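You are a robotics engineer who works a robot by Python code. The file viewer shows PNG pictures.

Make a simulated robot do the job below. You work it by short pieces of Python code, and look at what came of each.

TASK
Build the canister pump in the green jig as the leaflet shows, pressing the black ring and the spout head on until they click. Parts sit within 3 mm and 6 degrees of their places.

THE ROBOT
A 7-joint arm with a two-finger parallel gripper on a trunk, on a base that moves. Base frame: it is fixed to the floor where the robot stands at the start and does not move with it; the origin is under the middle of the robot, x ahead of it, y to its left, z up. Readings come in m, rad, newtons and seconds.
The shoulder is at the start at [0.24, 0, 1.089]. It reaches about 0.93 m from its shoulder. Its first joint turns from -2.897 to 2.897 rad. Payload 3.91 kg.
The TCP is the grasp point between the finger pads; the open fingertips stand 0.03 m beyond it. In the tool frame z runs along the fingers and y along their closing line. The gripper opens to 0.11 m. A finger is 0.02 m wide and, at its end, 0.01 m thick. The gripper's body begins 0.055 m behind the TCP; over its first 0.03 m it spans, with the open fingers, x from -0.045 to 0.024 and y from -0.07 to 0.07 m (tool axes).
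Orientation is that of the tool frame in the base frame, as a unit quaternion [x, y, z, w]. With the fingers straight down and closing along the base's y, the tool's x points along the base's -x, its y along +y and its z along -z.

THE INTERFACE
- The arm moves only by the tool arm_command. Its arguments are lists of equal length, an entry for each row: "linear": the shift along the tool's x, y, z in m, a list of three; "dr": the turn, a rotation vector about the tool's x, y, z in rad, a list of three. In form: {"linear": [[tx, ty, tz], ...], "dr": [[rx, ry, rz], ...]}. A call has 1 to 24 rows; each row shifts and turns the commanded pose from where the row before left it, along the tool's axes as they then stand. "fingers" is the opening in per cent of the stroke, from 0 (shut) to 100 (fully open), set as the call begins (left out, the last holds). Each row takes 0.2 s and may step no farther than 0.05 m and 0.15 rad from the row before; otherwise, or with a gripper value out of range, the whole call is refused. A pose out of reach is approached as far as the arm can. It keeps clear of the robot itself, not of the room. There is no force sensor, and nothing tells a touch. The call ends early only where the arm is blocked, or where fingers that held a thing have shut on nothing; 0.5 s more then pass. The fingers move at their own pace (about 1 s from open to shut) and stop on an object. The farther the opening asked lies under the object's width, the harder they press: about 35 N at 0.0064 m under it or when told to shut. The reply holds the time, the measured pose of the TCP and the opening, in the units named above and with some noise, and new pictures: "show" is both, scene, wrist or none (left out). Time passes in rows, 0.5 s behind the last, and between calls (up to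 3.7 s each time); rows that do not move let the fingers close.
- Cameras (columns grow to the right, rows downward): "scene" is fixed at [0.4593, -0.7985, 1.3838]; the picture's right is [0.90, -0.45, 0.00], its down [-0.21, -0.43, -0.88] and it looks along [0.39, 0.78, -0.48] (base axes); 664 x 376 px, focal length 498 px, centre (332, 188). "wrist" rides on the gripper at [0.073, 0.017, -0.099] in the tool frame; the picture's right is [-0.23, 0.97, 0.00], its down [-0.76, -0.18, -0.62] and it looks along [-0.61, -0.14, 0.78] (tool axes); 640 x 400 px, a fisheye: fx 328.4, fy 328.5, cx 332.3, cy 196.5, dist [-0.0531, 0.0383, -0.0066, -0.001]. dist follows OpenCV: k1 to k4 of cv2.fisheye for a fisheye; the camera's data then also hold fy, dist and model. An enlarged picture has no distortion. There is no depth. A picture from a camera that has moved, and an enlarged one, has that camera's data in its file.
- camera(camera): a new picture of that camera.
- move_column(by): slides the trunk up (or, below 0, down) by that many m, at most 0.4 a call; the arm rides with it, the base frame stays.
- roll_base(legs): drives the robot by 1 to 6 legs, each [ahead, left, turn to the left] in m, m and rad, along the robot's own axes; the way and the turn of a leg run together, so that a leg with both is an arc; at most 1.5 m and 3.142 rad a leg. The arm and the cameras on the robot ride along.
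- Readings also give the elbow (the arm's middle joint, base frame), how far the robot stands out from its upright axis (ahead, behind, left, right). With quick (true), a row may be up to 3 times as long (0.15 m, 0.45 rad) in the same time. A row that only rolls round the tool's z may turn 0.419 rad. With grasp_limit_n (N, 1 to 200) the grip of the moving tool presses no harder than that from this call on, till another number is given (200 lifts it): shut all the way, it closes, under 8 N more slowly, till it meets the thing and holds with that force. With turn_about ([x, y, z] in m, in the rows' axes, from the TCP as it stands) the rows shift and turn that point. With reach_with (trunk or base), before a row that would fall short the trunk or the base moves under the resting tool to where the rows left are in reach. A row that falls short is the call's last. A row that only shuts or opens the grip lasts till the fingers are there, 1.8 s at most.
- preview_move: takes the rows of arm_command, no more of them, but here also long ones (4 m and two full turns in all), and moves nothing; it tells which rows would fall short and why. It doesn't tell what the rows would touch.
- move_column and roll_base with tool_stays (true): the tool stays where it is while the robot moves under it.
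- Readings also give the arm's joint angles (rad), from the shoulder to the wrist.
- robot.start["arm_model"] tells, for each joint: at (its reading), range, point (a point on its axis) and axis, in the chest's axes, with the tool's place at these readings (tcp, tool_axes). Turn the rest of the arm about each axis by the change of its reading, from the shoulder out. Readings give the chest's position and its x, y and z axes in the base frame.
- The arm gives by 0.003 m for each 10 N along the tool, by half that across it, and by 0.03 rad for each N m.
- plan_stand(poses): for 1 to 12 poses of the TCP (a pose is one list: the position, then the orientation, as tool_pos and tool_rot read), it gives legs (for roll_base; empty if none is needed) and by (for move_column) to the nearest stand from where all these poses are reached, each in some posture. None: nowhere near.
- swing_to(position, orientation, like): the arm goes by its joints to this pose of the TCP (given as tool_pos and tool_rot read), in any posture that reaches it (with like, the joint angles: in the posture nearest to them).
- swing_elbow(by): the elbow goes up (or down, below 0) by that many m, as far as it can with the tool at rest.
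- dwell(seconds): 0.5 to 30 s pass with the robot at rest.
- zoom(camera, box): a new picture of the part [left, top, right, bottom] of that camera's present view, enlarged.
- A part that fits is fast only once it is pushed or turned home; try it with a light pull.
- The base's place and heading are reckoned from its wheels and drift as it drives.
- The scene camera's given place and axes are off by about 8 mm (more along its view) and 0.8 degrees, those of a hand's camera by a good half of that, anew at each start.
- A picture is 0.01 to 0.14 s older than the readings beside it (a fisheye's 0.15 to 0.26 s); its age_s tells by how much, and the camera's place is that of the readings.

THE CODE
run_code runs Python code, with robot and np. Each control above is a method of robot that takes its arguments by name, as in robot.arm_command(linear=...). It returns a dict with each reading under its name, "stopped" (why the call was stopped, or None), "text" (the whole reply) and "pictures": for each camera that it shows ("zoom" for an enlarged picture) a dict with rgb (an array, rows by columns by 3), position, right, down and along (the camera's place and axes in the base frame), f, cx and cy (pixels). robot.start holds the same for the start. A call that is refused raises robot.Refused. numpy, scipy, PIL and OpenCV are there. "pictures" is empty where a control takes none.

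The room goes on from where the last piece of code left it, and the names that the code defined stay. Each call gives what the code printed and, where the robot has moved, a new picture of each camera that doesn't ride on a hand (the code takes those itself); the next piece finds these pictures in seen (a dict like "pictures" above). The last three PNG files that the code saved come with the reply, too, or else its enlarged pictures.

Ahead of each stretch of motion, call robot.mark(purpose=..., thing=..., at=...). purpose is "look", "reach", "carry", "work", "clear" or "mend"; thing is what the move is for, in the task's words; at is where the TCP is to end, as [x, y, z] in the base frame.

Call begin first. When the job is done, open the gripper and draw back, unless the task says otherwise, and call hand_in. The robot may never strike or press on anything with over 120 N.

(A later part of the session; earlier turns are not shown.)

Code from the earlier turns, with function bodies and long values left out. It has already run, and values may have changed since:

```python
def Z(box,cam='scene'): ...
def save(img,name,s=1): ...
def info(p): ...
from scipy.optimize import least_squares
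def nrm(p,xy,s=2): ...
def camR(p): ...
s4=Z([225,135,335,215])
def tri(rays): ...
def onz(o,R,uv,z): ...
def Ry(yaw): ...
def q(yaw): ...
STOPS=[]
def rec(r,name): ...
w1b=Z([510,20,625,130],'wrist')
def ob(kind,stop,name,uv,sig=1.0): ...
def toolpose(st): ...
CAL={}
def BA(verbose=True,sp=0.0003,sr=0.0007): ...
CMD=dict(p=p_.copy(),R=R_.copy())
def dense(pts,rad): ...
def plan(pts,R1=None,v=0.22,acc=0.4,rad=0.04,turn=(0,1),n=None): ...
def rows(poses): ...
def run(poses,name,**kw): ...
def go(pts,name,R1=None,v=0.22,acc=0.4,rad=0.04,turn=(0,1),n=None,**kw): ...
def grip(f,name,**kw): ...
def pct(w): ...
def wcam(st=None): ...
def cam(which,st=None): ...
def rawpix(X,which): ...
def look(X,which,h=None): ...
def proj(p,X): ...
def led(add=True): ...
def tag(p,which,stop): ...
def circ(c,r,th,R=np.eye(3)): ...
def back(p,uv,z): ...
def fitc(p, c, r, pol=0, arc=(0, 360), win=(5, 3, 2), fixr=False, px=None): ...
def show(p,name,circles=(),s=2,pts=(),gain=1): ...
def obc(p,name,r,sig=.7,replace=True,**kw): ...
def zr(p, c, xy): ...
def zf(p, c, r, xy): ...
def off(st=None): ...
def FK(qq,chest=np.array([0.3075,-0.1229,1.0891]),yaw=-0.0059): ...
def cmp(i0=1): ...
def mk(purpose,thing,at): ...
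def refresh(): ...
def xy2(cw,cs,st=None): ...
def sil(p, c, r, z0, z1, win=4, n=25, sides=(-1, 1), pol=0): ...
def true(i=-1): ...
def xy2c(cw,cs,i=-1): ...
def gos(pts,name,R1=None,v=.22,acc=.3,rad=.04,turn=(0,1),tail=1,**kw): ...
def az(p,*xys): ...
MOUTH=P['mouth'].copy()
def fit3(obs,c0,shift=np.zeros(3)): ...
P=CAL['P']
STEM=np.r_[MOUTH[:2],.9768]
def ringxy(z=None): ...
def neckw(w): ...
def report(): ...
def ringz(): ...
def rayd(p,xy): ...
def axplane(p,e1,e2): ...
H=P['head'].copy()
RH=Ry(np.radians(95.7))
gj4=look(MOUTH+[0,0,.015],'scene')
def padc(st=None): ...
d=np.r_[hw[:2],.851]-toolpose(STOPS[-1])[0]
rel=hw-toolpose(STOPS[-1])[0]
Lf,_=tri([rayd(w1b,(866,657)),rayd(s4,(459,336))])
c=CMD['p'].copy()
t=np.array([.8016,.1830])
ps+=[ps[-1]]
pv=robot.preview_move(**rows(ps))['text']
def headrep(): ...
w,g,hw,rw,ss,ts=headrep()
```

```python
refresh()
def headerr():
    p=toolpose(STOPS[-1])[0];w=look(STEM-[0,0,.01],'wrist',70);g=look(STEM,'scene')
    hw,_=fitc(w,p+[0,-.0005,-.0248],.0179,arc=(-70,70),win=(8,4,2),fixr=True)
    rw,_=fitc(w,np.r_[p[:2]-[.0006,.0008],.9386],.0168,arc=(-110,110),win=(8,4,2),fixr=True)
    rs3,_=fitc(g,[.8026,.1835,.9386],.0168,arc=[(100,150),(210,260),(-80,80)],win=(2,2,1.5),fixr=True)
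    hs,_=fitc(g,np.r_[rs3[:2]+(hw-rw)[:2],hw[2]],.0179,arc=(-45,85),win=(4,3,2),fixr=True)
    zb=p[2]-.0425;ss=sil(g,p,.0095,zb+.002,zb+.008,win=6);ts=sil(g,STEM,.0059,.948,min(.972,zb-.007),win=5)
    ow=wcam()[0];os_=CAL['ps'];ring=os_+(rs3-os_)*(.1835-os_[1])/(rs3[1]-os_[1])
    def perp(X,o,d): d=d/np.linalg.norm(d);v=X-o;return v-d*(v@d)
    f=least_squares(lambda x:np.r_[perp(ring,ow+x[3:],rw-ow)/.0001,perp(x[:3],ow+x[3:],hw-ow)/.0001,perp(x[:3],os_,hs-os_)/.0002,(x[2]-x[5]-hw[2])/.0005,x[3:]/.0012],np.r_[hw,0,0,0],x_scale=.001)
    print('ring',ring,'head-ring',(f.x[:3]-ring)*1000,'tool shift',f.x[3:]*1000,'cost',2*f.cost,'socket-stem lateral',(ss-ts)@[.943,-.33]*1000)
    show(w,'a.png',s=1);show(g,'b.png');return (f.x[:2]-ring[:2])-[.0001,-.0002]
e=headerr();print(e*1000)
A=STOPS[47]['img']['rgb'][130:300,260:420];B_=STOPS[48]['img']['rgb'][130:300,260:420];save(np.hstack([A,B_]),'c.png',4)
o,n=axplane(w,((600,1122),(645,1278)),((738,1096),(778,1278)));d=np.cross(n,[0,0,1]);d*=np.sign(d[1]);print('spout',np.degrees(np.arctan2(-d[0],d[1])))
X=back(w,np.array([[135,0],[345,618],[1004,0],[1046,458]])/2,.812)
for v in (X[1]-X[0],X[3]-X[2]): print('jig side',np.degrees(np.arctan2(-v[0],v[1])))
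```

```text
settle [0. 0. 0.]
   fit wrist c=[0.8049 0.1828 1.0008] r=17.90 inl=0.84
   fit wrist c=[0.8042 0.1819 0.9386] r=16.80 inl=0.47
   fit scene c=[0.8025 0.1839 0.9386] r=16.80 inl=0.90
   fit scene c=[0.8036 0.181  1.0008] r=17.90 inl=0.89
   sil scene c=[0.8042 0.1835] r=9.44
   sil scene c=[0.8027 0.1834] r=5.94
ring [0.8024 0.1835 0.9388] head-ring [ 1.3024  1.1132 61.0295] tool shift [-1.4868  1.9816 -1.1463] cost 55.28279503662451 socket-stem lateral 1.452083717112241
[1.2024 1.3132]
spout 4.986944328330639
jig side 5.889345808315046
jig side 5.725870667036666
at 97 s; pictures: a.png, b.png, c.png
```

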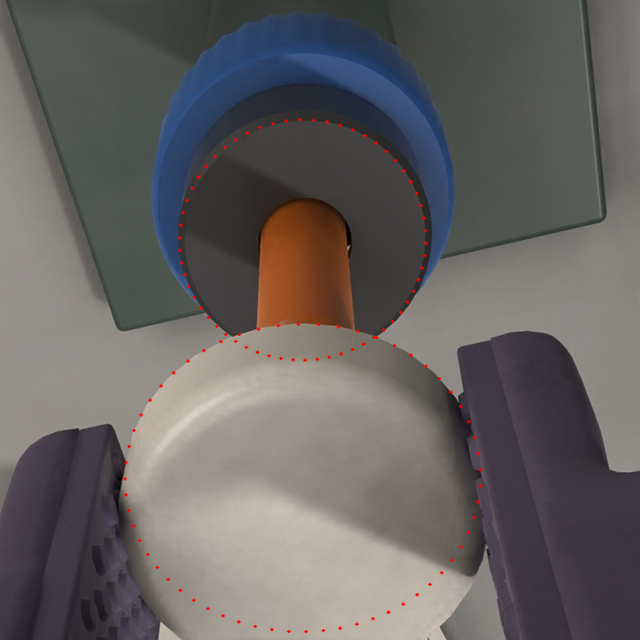

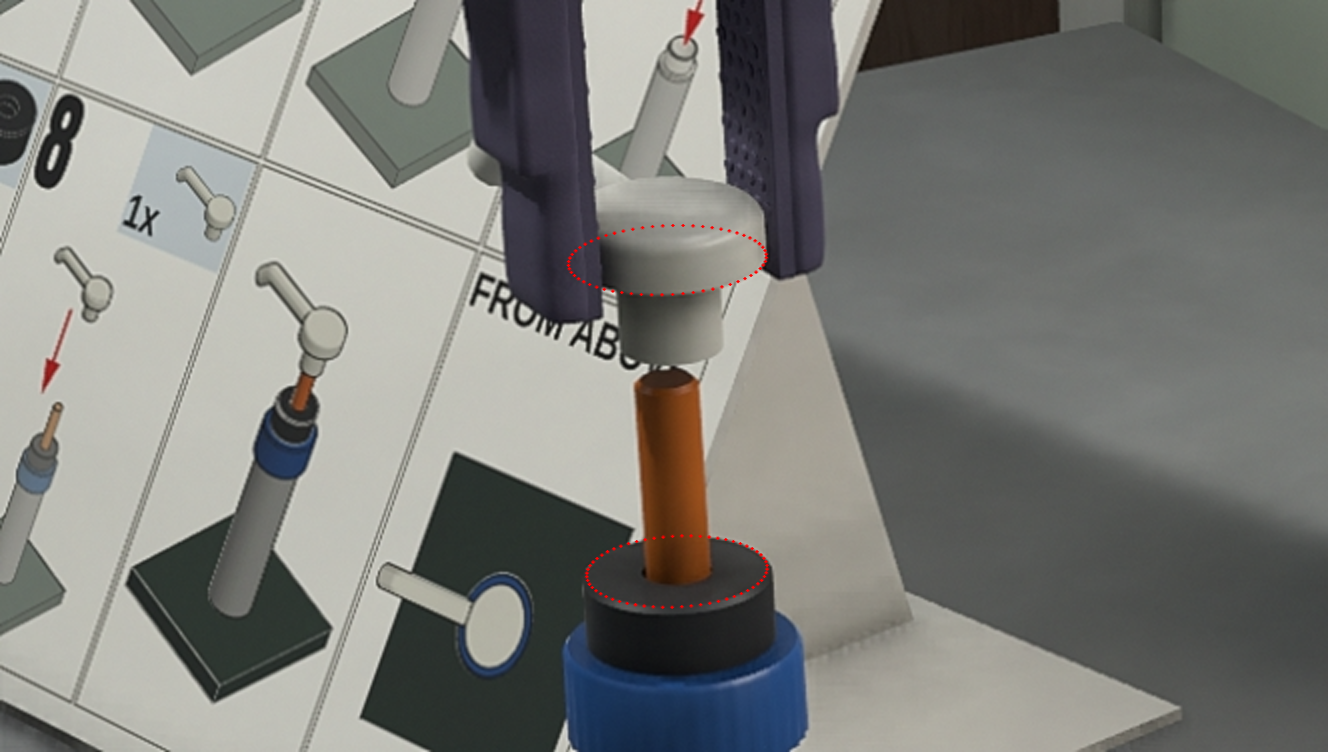

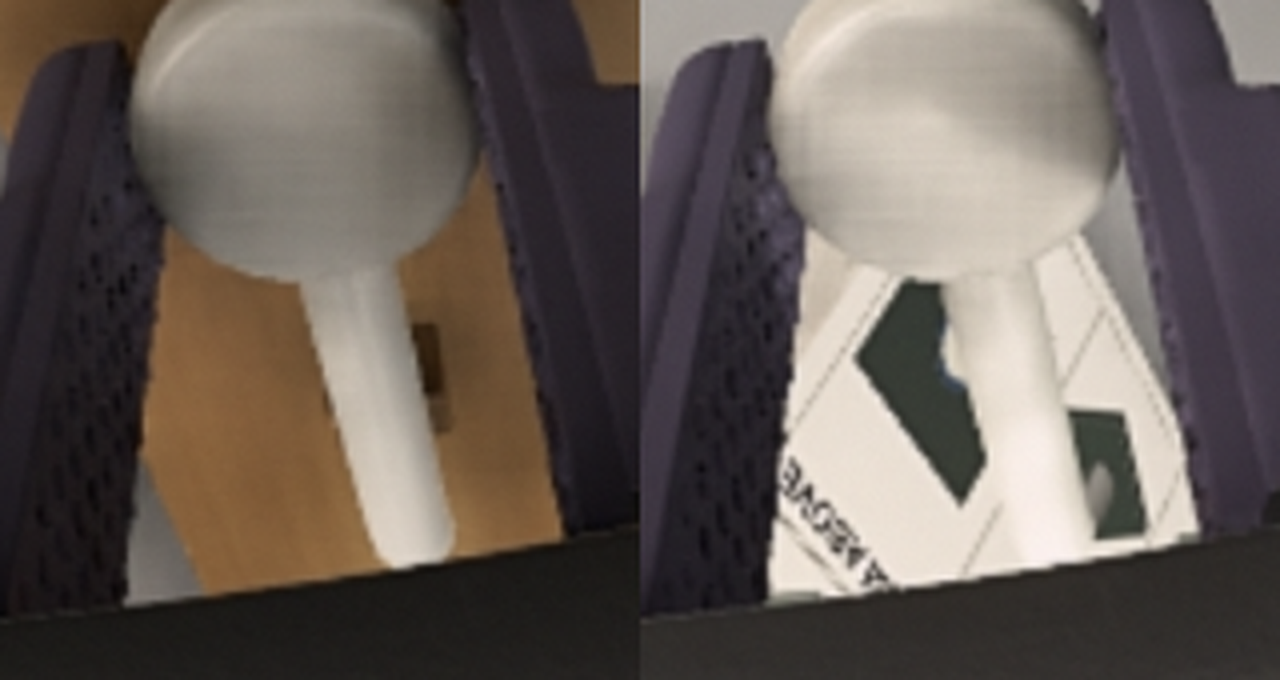

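```python
p=toolpose(STOPS[-1])[0]
wA=look([.804,.182,.945],'wrist',50);wB=look(p-[0,0,.021],'wrist',62);g=look(STEM+[0,0,.01],'scene')
rw,_=fitc(wA,[.804,.182,.9386],.0166,arc=(-130,130),win=(4,3,2))
ro=sil(wA,rw,.01765,.927,.936,win=5);st_=sil(wA,rw,.0059,.945,.96,win=6);bl=sil(wA,rw,.0225,.912,.922,win=6)
hw,_=fitc(wB,p+[0,-.0005,-.0248],.0179,arc=(-75,75),win=(8,4,2))
hf,_=fitc(wB,p+[0,-.0005,-.0156],.0163,arc=(130,230),win=(12,4,2))
ss=sil(g,p,.0095,.984,.991,win=6);ts=sil(g,STEM,.0059,.966,.975);ts2=sil(g,STEM,.0059,.942,.952);rs=sil(g,MOUTH,.01765,.928,.936);dr=sil(g,p,.0179,1.001,1.006,win=5,sides=(-1,))
show(wA,'a.png',pts=wA['pts']);show(wB,'b.png',pts=padc());save(g['rgb'][90:270,220:440],'c.png',6)
```

```text
fit wrist c=[0.8038 0.1816 0.9386] r=16.39 inl=0.89
   sil wrist c=[0.8038 0.1816] r=17.27
   sil wrist c=[0.804  0.1816] r=5.91
   sil wrist c=[0.804  0.1816] r=22.11
   fit wrist c=[0.8049 0.1827 1.0008] r=17.81 inl=0.78
   fit wrist c=[0.8048 0.1832 1.01  ] r=16.77 inl=0.68
   sil scene c=[0.8042 0.1835] r=9.41
   sil scene c=[0.8027 0.1834] r=5.92
   sil scene c=[0.8027 0.1834] r=5.99
   sil scene c=[0.8026 0.1835] r=17.55
   sil scene c=[0.8045 0.1834] r=17.90
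at 97 s; pictures: a.png, b.png, c.png
```

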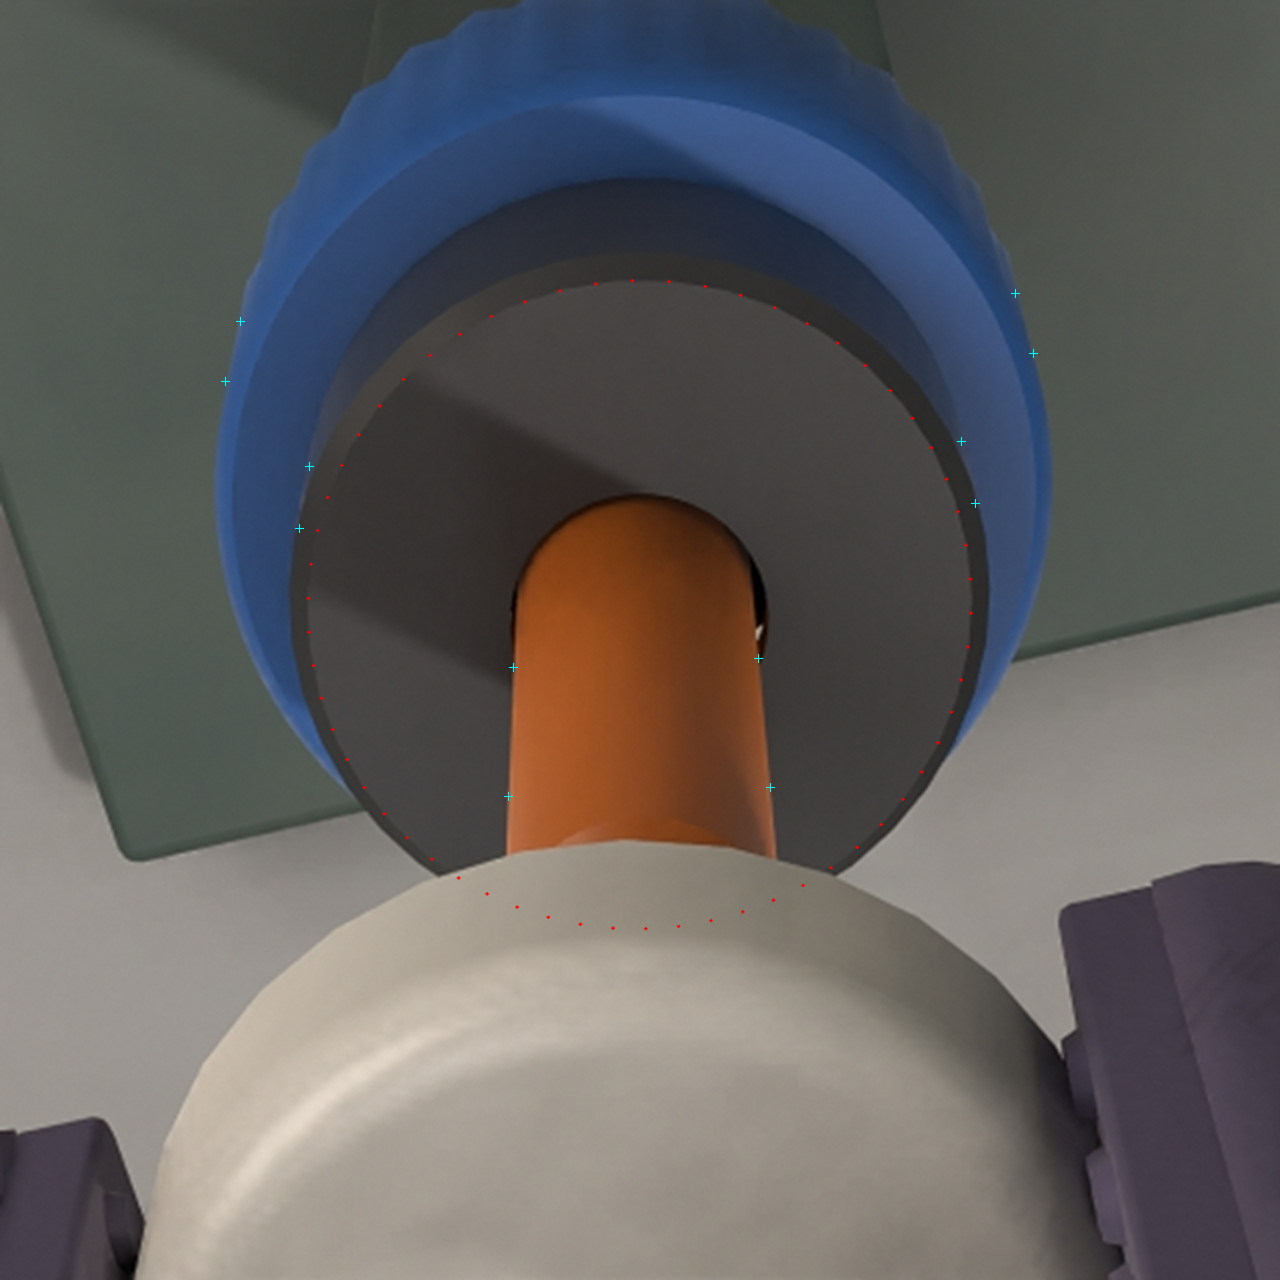

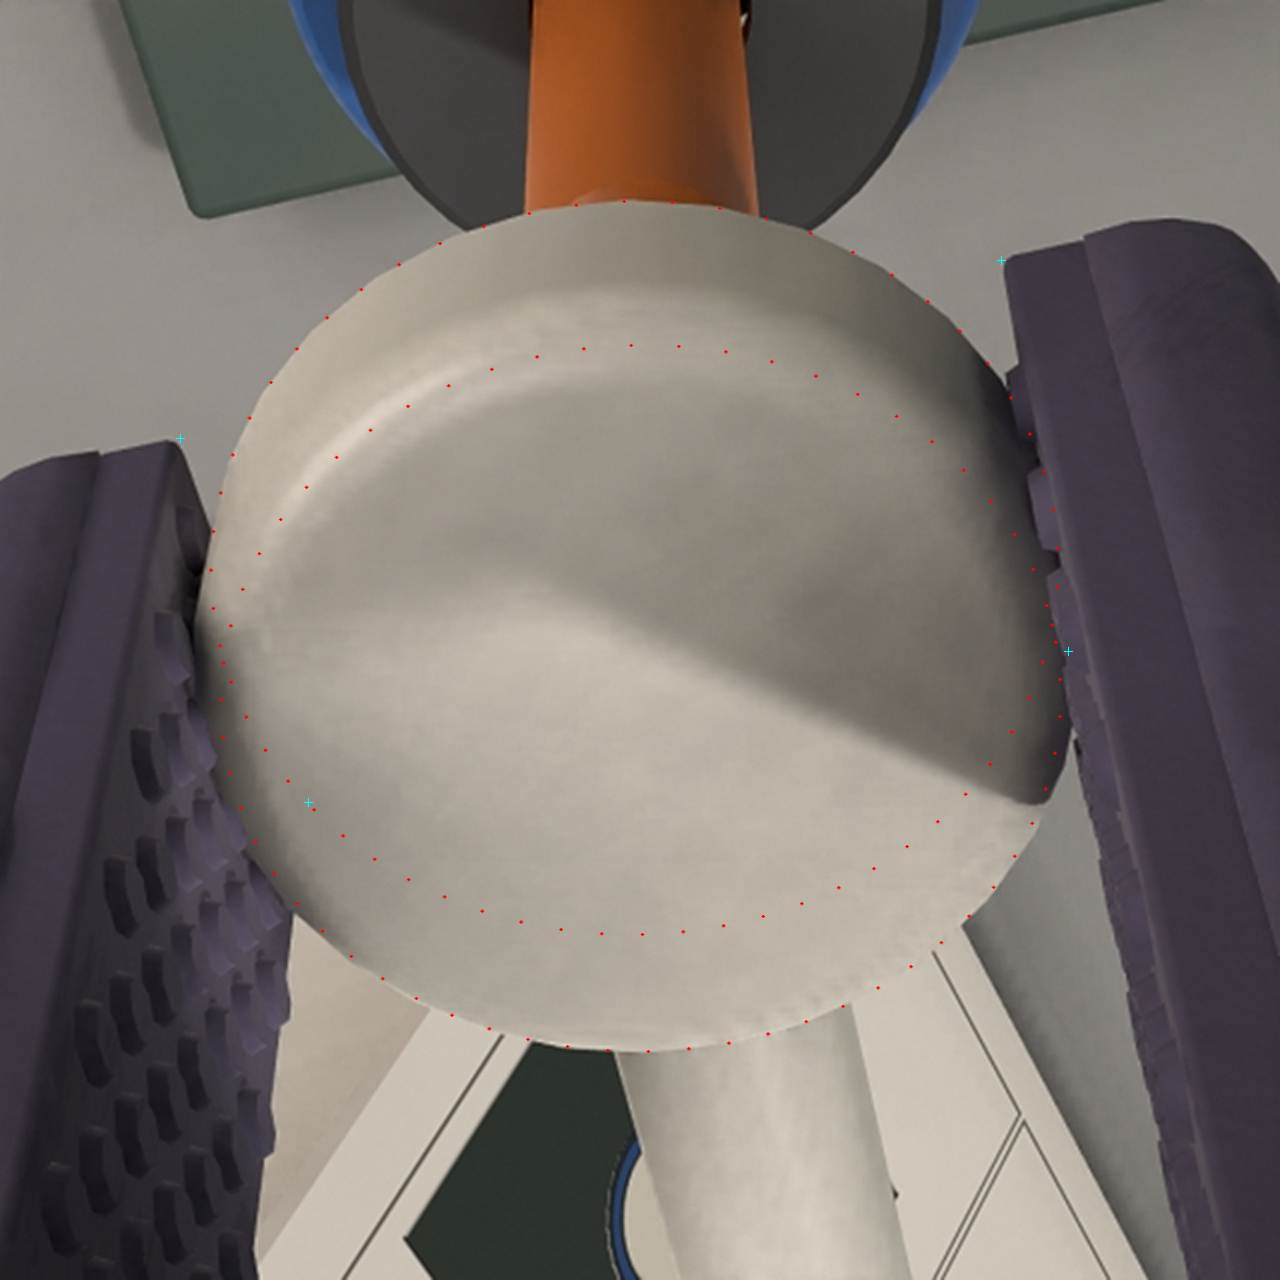

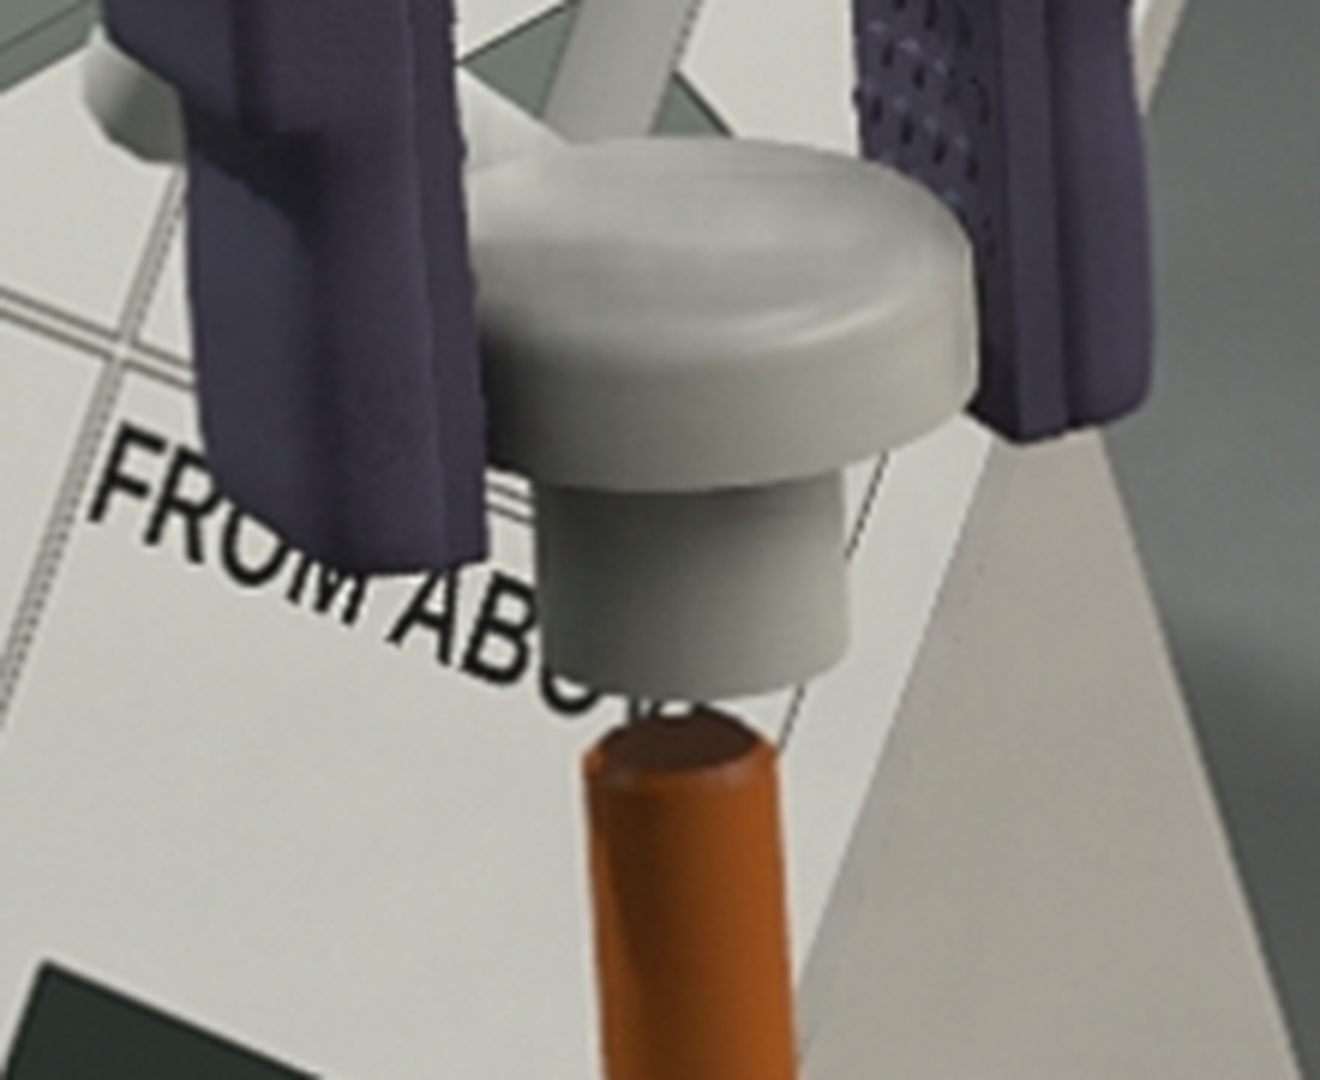

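```python
def settle():
    r=robot.dwell(seconds=0.5);st=rec(r,'dwell');st['cmd']=(CMD['p'].copy(),CMD['R'].copy());cmp(len(STOPS)-1)
settle()
e=headerr();print(e*1000)
wA=look([.804,.182,.945],'wrist',50);rw,_=fitc(wA,np.r_[toolpose(STOPS[-1])[0][:2]-e-[0,.0004],.9386],.0168,arc=(-130,130),win=(5,3,2));show(wA,'c.png',s=1)
```

```text
49 dwell fk [2.6 1.1 0.8] [-0.7 -2.  -3.3] cam [ 3.2 -0.   1.6] [ 0.6 -2.5 -4.6] read [2.7 1.8 2. ] [ 0.1 -2.8 -2.6] [0.3087, -0.1225, 1.0878] []
   fit wrist c=[0.8049 0.1826 1.0013] r=17.90 inl=0.90
   fit wrist c=[0.8037 0.1828 0.9386] r=16.80 inl=0.31
   fit scene c=[0.8025 0.1839 0.9386] r=16.80 inl=0.91
   fit scene c=[0.8032 0.1797 1.0013] r=17.90 inl=0.86
   sil scene c=[0.8043 0.1831] r=9.43
   sil scene c=[0.8027 0.1834] r=5.94
ring [0.8024 0.1835 0.9388] head-ring [ 1.5227  0.1341 61.2043] tool shift [-1.1253  1.1441 -1.2645] cost 22.784870792090516 socket-stem lateral 1.6584111666247656
[1.4227 0.3341]
   fit wrist c=[0.8033 0.183  0.9386] r=17.16 inl=0.26
at 97 s; pictures: scene, a.png, b.png, c.png
```

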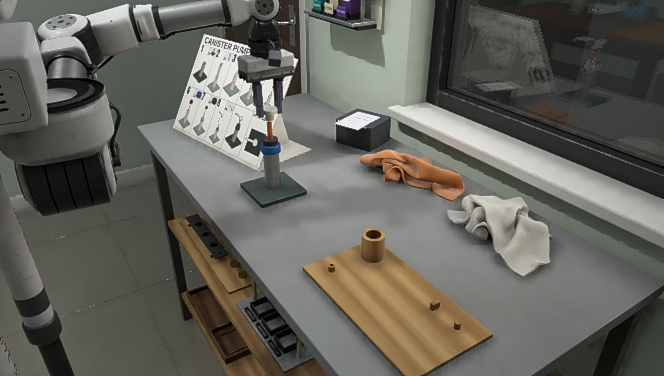

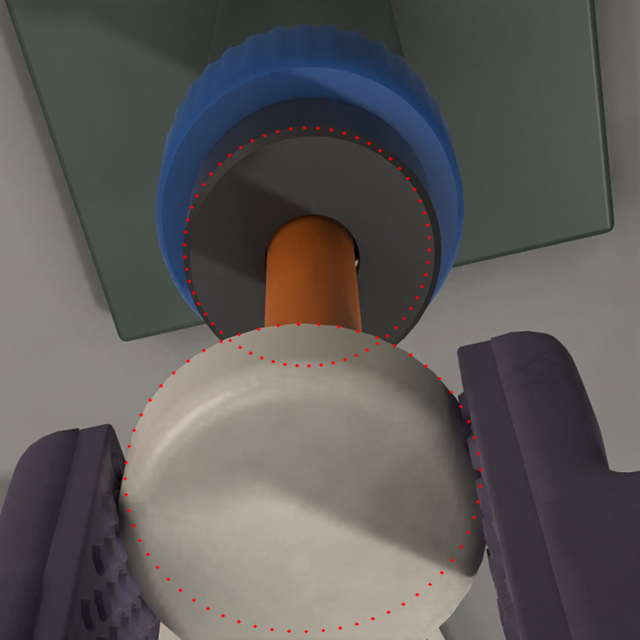

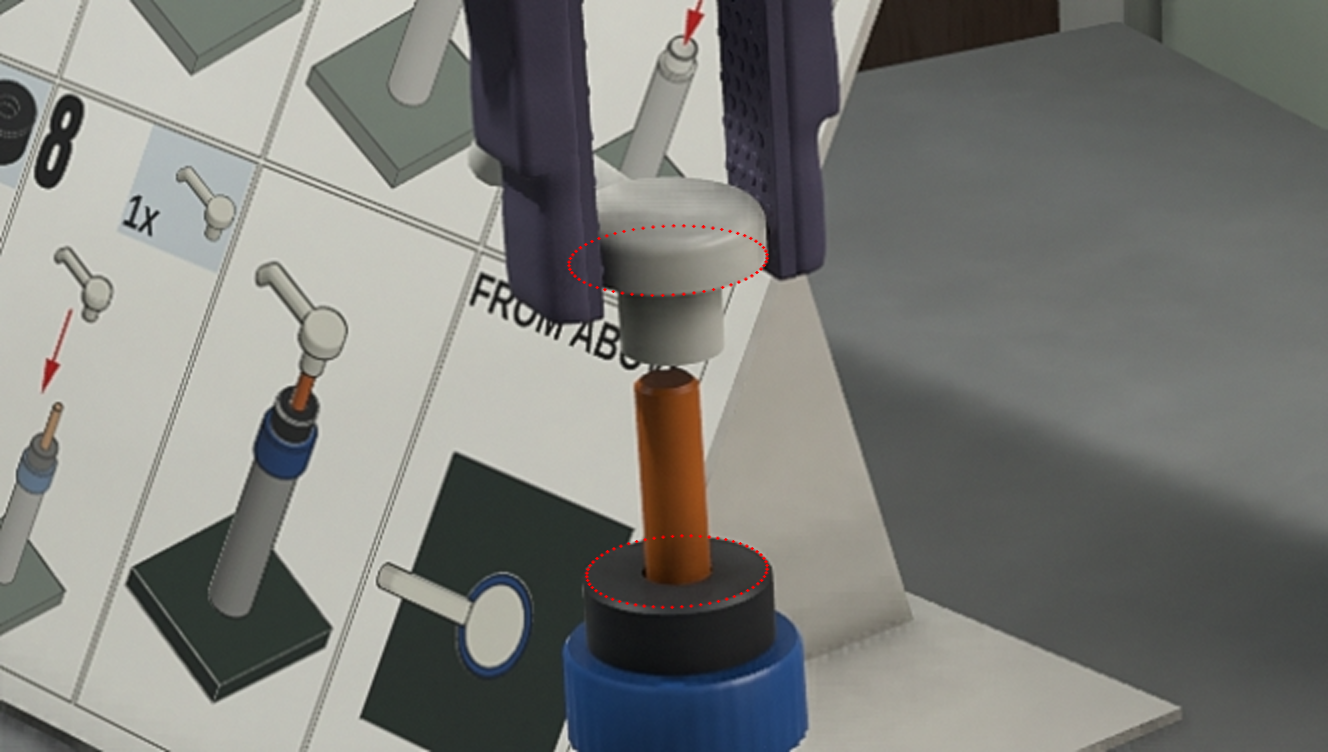

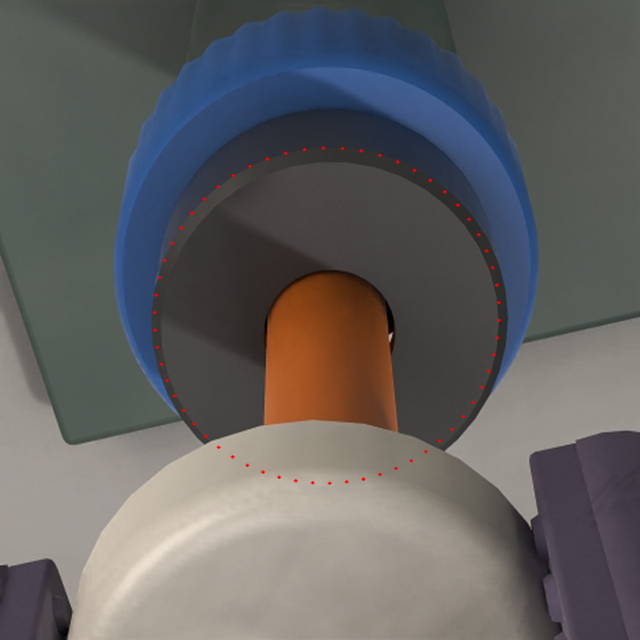

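```python
rw,rr=fitc(wA,[0,0,.9386],.0167,px=(660,664),arc=(-130,130),win=(4,3,2))
import io,contextlib
def headerr():
    p=toolpose(STOPS[-1])[0];w=look(STEM-[0,0,.01],'wrist',70);g=look(STEM,'scene')
    hw,_=fitc(w,p+[0,-.0005,-.0248],.0178,arc=(-70,70),win=(8,4,2),fixr=True)
    st_=sil(w,np.r_[p[:2]-[.001,0],0],.006,.942,.953,win=22,pol=0)
    hc,_=fitc(w,np.r_[st_,.9386],.0061,arc=(-80,80),win=(16,5,2),fixr=True,pol=-1)
    rw,_=fitc(w,hc+[-.0002,0,0],.0167,arc=(-110,110),win=(3.5,3,2))
    rs3,_=fitc(g,[.8026,.1835,.9386],.0168,arc=[(100,150),(210,260),(-80,80)],win=(2,2,1.5),fixr=True)
    hs,_=fitc(g,np.r_[rs3[:2]+(hw-rw)[:2],hw[2]-.0006],.0178,arc=(-45,85),win=(4,3,2),fixr=True)
    zb=p[2]-.0425;ss=sil(g,np.r_[rs3[:2]+(hw-rw)[:2],0],.0095,zb+.002,zb+.008,win=4);ts=sil(g,STEM,.0059,.948,min(.972,zb-.007),win=5)
    ow=wcam()[0];os_=CAL['ps'];ring=os_+(rs3-os_)*(.1835-os_[1])/(rs3[1]-os_[1])
    def perp(X,o,d): d=d/np.linalg.norm(d);v=X-o;return v-d*(v@d)
    f=least_squares(lambda x:np.r_[perp(ring,ow+x[3:],rw-ow)/.0001,perp(x[:3],ow+x[3:],hw-ow)/.0001,perp(x[:3],os_,hs-os_)/.0002,(x[2]-x[5]-hw[2])/.0005,x[3:]/.0012],np.r_[hw,0,0,0],x_scale=.001)
    print('ring',ring,'head-ring',(f.x[:3]-ring)*1000,'tool shift',f.x[3:]*1000,'cost',2*f.cost,'socket-stem lateral',(ss-ts)@[.943,-.33]*1000)
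    show(w,'a.png',s=1);show(g,'b.png');return (f.x[:2]-ring[:2])-[.0002,-.0002]
e=headerr();print(e*1000)
```

```text
fit wrist c=[0.8031 0.184  0.9386] r=16.84 inl=0.92
   fit wrist c=[0.8049 0.1824 1.0013] r=17.80 inl=0.93
   sil wrist c=[0.8033 0.183 ] r=5.99
   fit wrist c=[0.8034 0.1841 0.9386] r=6.10 inl=0.68
   fit wrist c=[0.8031 0.1841 0.9386] r=16.85 inl=0.89
   fit scene c=[0.8025 0.1838 0.9386] r=16.80 inl=0.92
   fit scene c=[0.8038 0.1811 1.0007] r=17.80 inl=0.89
   sil scene c=[0.804  0.1823] r=9.43
   sil scene c=[0.8027 0.1834] r=5.94
ring [0.8024 0.1835 0.9388] head-ring [ 1.8088 -1.1319 61.4581] tool shift [-0.6644 -0.1258 -0.9416] cost 1.308278511221776 socket-stem lateral 1.6589709043512777
[ 1.6088 -0.9319]
at 97 s; pictures: a.png, b.png
```

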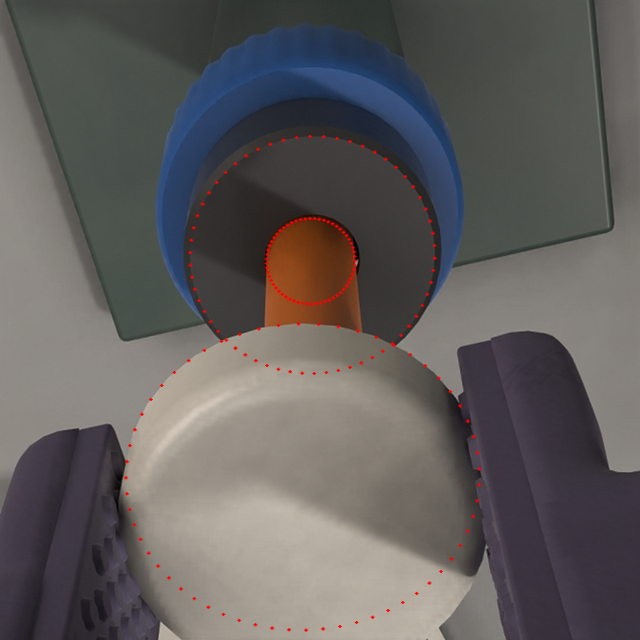

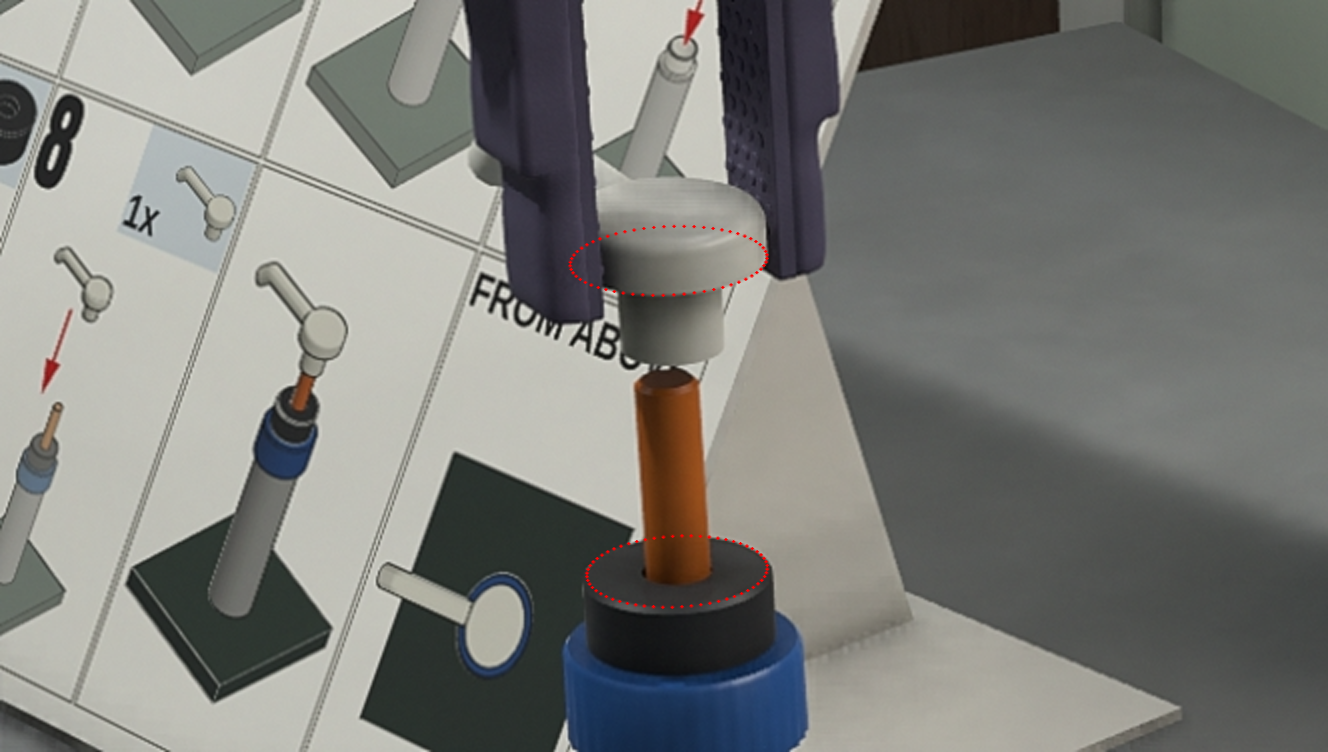

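```python
c=CMD['p']+[-.0013,.0008,0];R1=Ry(np.radians(96.5))
r=run([(np.r_[c[:2],z],R1) for z in (1.0228,1.021,1.0202,1.0200)],'head near stem')
e=headerr();print(e*1000)
```

```text
[50] head near stem rows 4 t=98.0 stopped=None w=0.0338 cmd [0.8003 0.1838 1.02  ] | cam-cmd mm [2.59 0.34 1.32] read-cmd [2.  2.5 1.6] rot mrad [-0.1 -3.2 -0.6] q [-1.569, 1.796, 1.407, 1.74, 1.319, 1.689, 1.246] elbow [0.4459, 0.2256, 1.1736]
   fit wrist c=[0.803  0.1836 0.9965] r=17.80 inl=0.91
   sil wrist c=[0.8037 0.184 ] r=6.07
   fit wrist c=[0.8037 0.1838 0.9386] r=6.10 inl=0.69
   fit wrist c=[0.8034 0.1837 0.9386] r=16.75 inl=0.87
   fit scene c=[0.8025 0.1839 0.9386] r=16.80 inl=0.91
   fit scene c=[0.8017 0.1816 0.9959] r=17.80 inl=0.89
   sil scene c=[0.8015 0.1839] r=10.21
   sil scene c=[0.8027 0.1834] r=5.92
ring [0.8024 0.1835 0.9388] head-ring [-0.2312  0.4311 56.3668] tool shift [-0.9093  0.3499 -1.2698] cost 5.376861367116021 socket-stem lateral -1.2842891258489664
[-0.4312  0.6311]
at 98 s; pictures: scene, a.png, b.png
```

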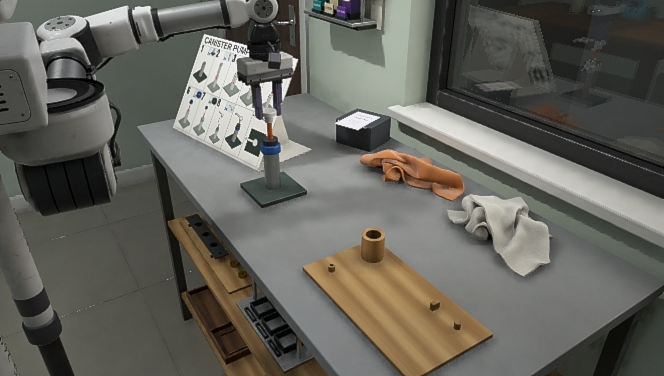

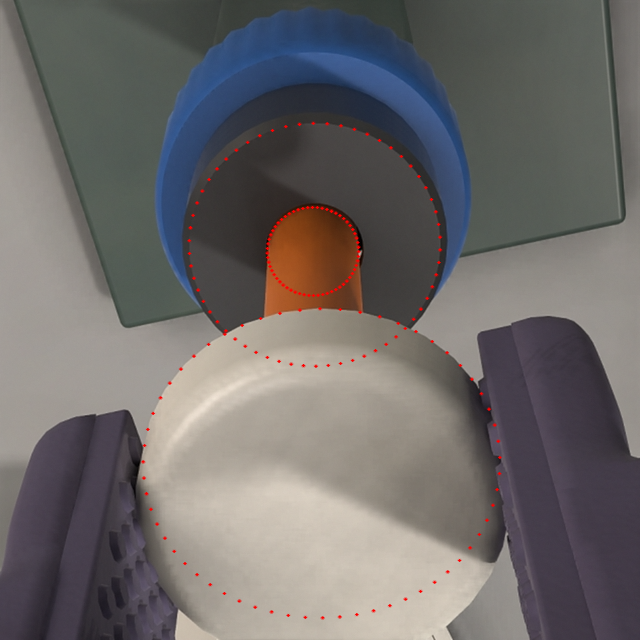

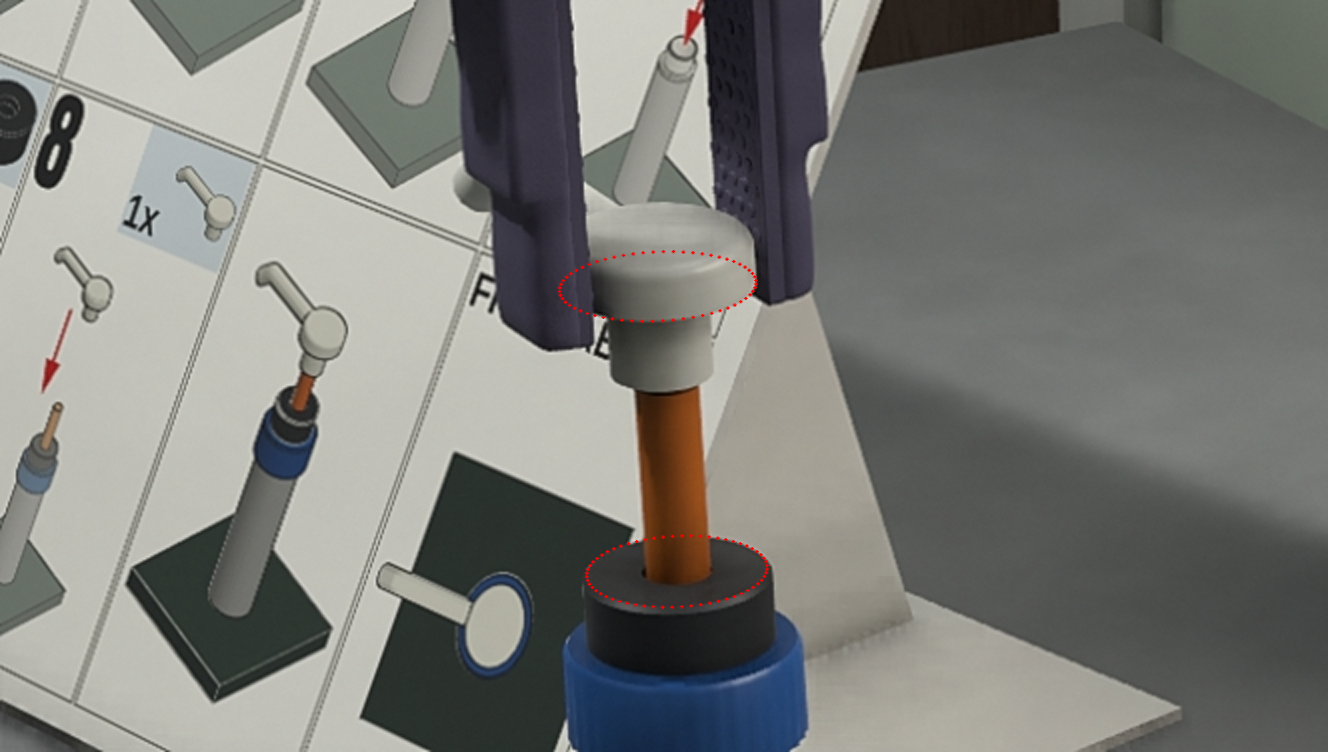

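```python
c=CMD['p']+[.0003,-.0002,0];o0=off()[2]
r=run([(np.r_[c[:2],z],CMD['R']) for z in (1.0188,1.0172,1.0155,1.0138)],'head started')
def headz():
    p=toolpose(STOPS[-1])[0];w=look(p-[0,0,.02],'wrist',90);g=look(STEM,'scene')
    hw,_=fitc(w,p+[0,-.0005,-.0248],.0178,arc=(-70,70),win=(8,4,2),fixr=True);print('in hand',(hw-p)*1000)
    show(w,'a.png',s=1);show(g,'b.png');return hw-p,g
ih,g=headz()
if off()[2]-o0<.0013 and np.linalg.norm(ih[:2]-[0.0001,-.00055])<.0005:
    mk('work','spout head',[.8027,.1835,1.005])
    r=run([(np.r_[c[:2],z],CMD['R']) for z in (1.012,1.0098,1.0076,1.0054,1.0032,1.001,.999,.997)],'press head')
    ih,g=headz()
cmp(50)
```

```text
[51] head started rows 4 t=99.0 stopped=None w=0.0338 cmd [0.8006 0.1836 1.0138] | cam-cmd mm [0.39 1.62 1.79] read-cmd [2.1 2.5 2. ] rot mrad [ 0.7 -3.8 -1.2] q [-1.573, 1.789, 1.414, 1.744, 1.328, 1.682, 1.248] elbow [0.4429, 0.227, 1.174]
   fit wrist c=[0.8011 0.1846 0.9908] r=17.80 inl=0.96
in hand [  0.1266  -0.5677 -24.8   ]
[52] press head rows 8 t=101.1 stopped=None w=0.0338 cmd [0.8006 0.1836 0.997 ] | cam-cmd mm [ 2.6 -0.3  7.4] read-cmd [1.9 1.7 8.6] rot mrad [ 0.6 -6.3 -1.9] q [-1.571, 1.773, 1.429, 1.754, 1.346, 1.663, 1.243] elbow [0.4457, 0.2265, 1.1651]
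   fit wrist c=[0.8034 0.1827 0.9796] r=17.80 inl=0.96
in hand [  0.1666  -0.5736 -24.8   ]
50 head near stem fk [1.8 1.3 0.3] [-0.7 -1.   0.7] cam [2.6 0.3 1.3] [-0.1 -3.2 -0.6] read [2.  2.5 1.6] [ 0.   0.  -0.3] [0.3087, -0.1225, 1.0878] []
51 head started fk [0.6 3.4 1.4] [ 0.3 -2.   1.5] cam [0.4 1.6 1.8] [ 0.7 -3.8 -1.2] read [2.1 2.5 2. ] [-1.3 -1.5 -0.3] [0.3085, -0.1225, 1.0879] []
52 press head fk [3.  0.9 8.7] [-0.7 -7.5 -0.2] cam [ 2.6 -0.3  7.4] [ 0.6 -6.3 -1.9] read [1.9 1.7 8.6] [ 0.3 -5.6 -0.3] [0.3086, -0.1237, 1.0899] []
at 101 s; pictures: scene, a.png, b.png
```

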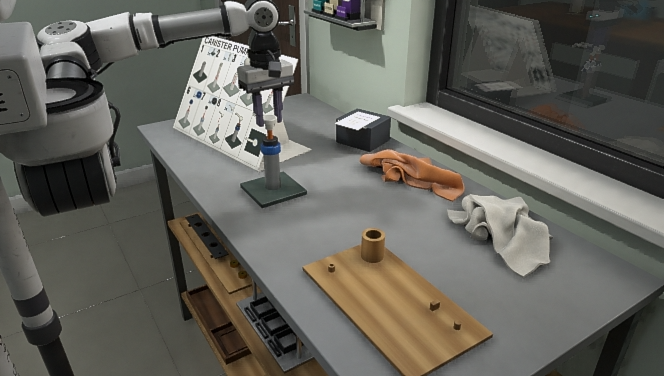

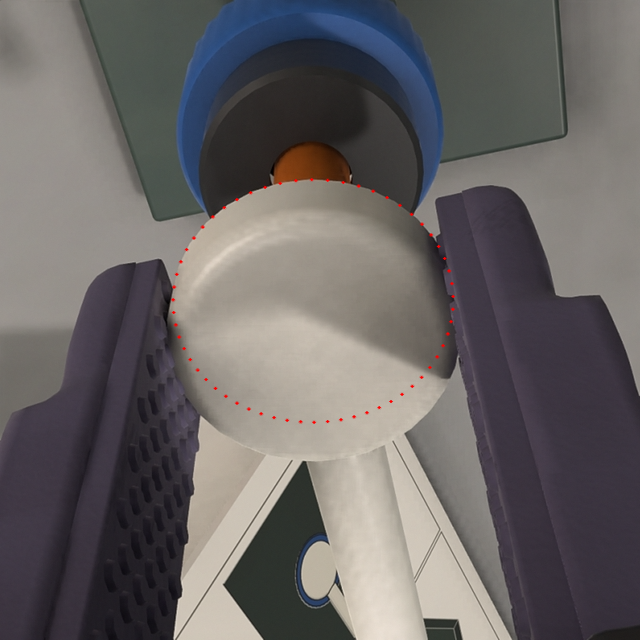

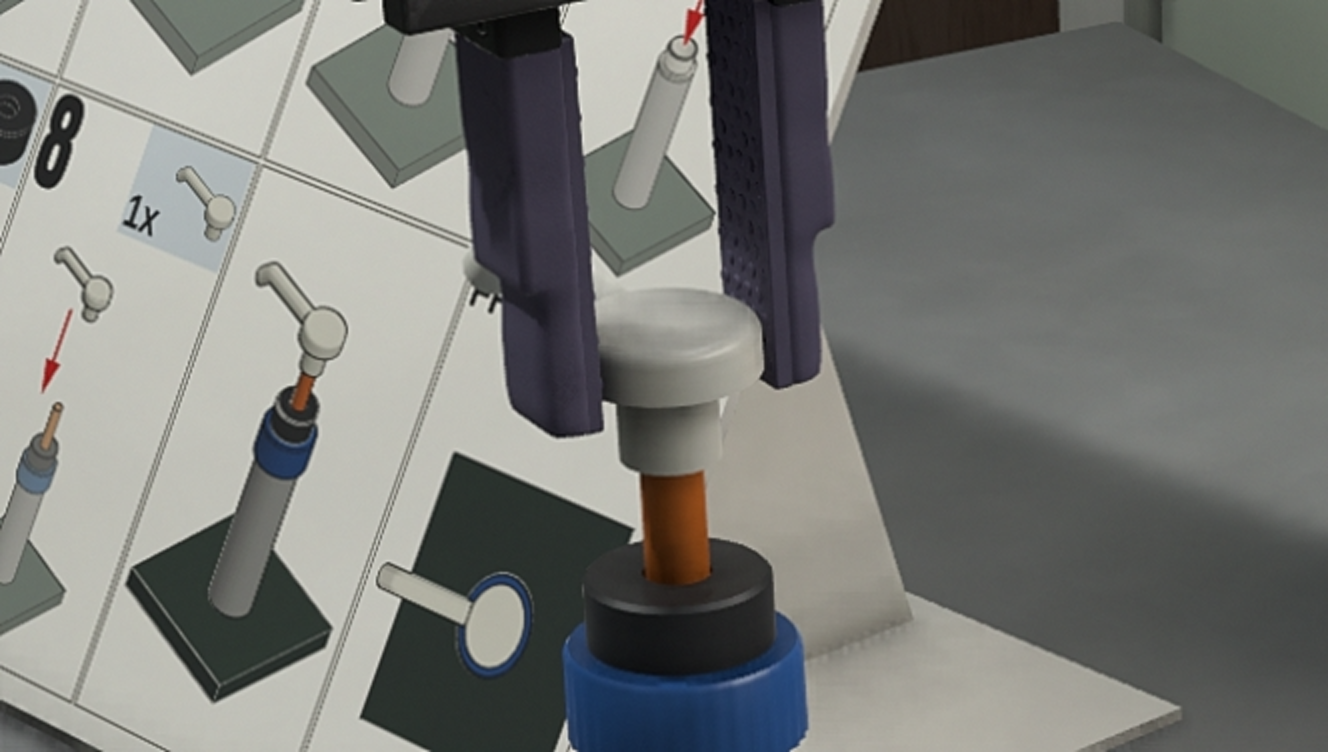

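```python
print('socket bottom',zf(g,[.8027,.1835,0],.0094,(671,474)))
c=CMD['p'].copy()
r=run([(np.r_[c[:2],z],CMD['R']) for z in (.9953,.9938)],'press head home')
gA=look(STEM,'scene');wS=look([.8027,.1835,.945],'wrist',50)
r=run([(np.r_[c[:2],z],CMD['R']) for z in (.998,1.002,1.005,1.0075)],'pull head')
gB=look(STEM,'scene');wT=look([.8027,.1835,.945],'wrist',50)
save(np.hstack([x['rgb'][120:376,270:410] for x in (g,gA,gB)]),'a.png',3.5);save(np.hstack([wS['rgb'],wT['rgb']]),'b.png')
```

```text
socket bottom 0.9621
[53] press head home rows 2 t=101.7 stopped=None w=0.0338 cmd [0.8006 0.1836 0.9938] | cam-cmd mm [0.51 0.34 9.62] read-cmd [1.6 0.8 9.6] rot mrad [  2.9 -10.8  -0.2] q [-1.574, 1.772, 1.429, 1.759, 1.349, 1.662, 1.241] elbow [0.4457, 0.2265, 1.1651]
[54] pull head rows 4 t=102.8 stopped=None w=0.0338 cmd [0.8006 0.1836 1.0075] | cam-cmd mm [1.82 1.01 0.79] read-cmd [0.6 1.8 1.8] rot mrad [-0.5 -2.7 -0.3] q [-1.573, 1.78, 1.424, 1.752, 1.339, 1.672, 1.244] elbow [0.4473, 0.2244, 1.1679]
at 103 s; pictures: scene, a.png, b.png
```

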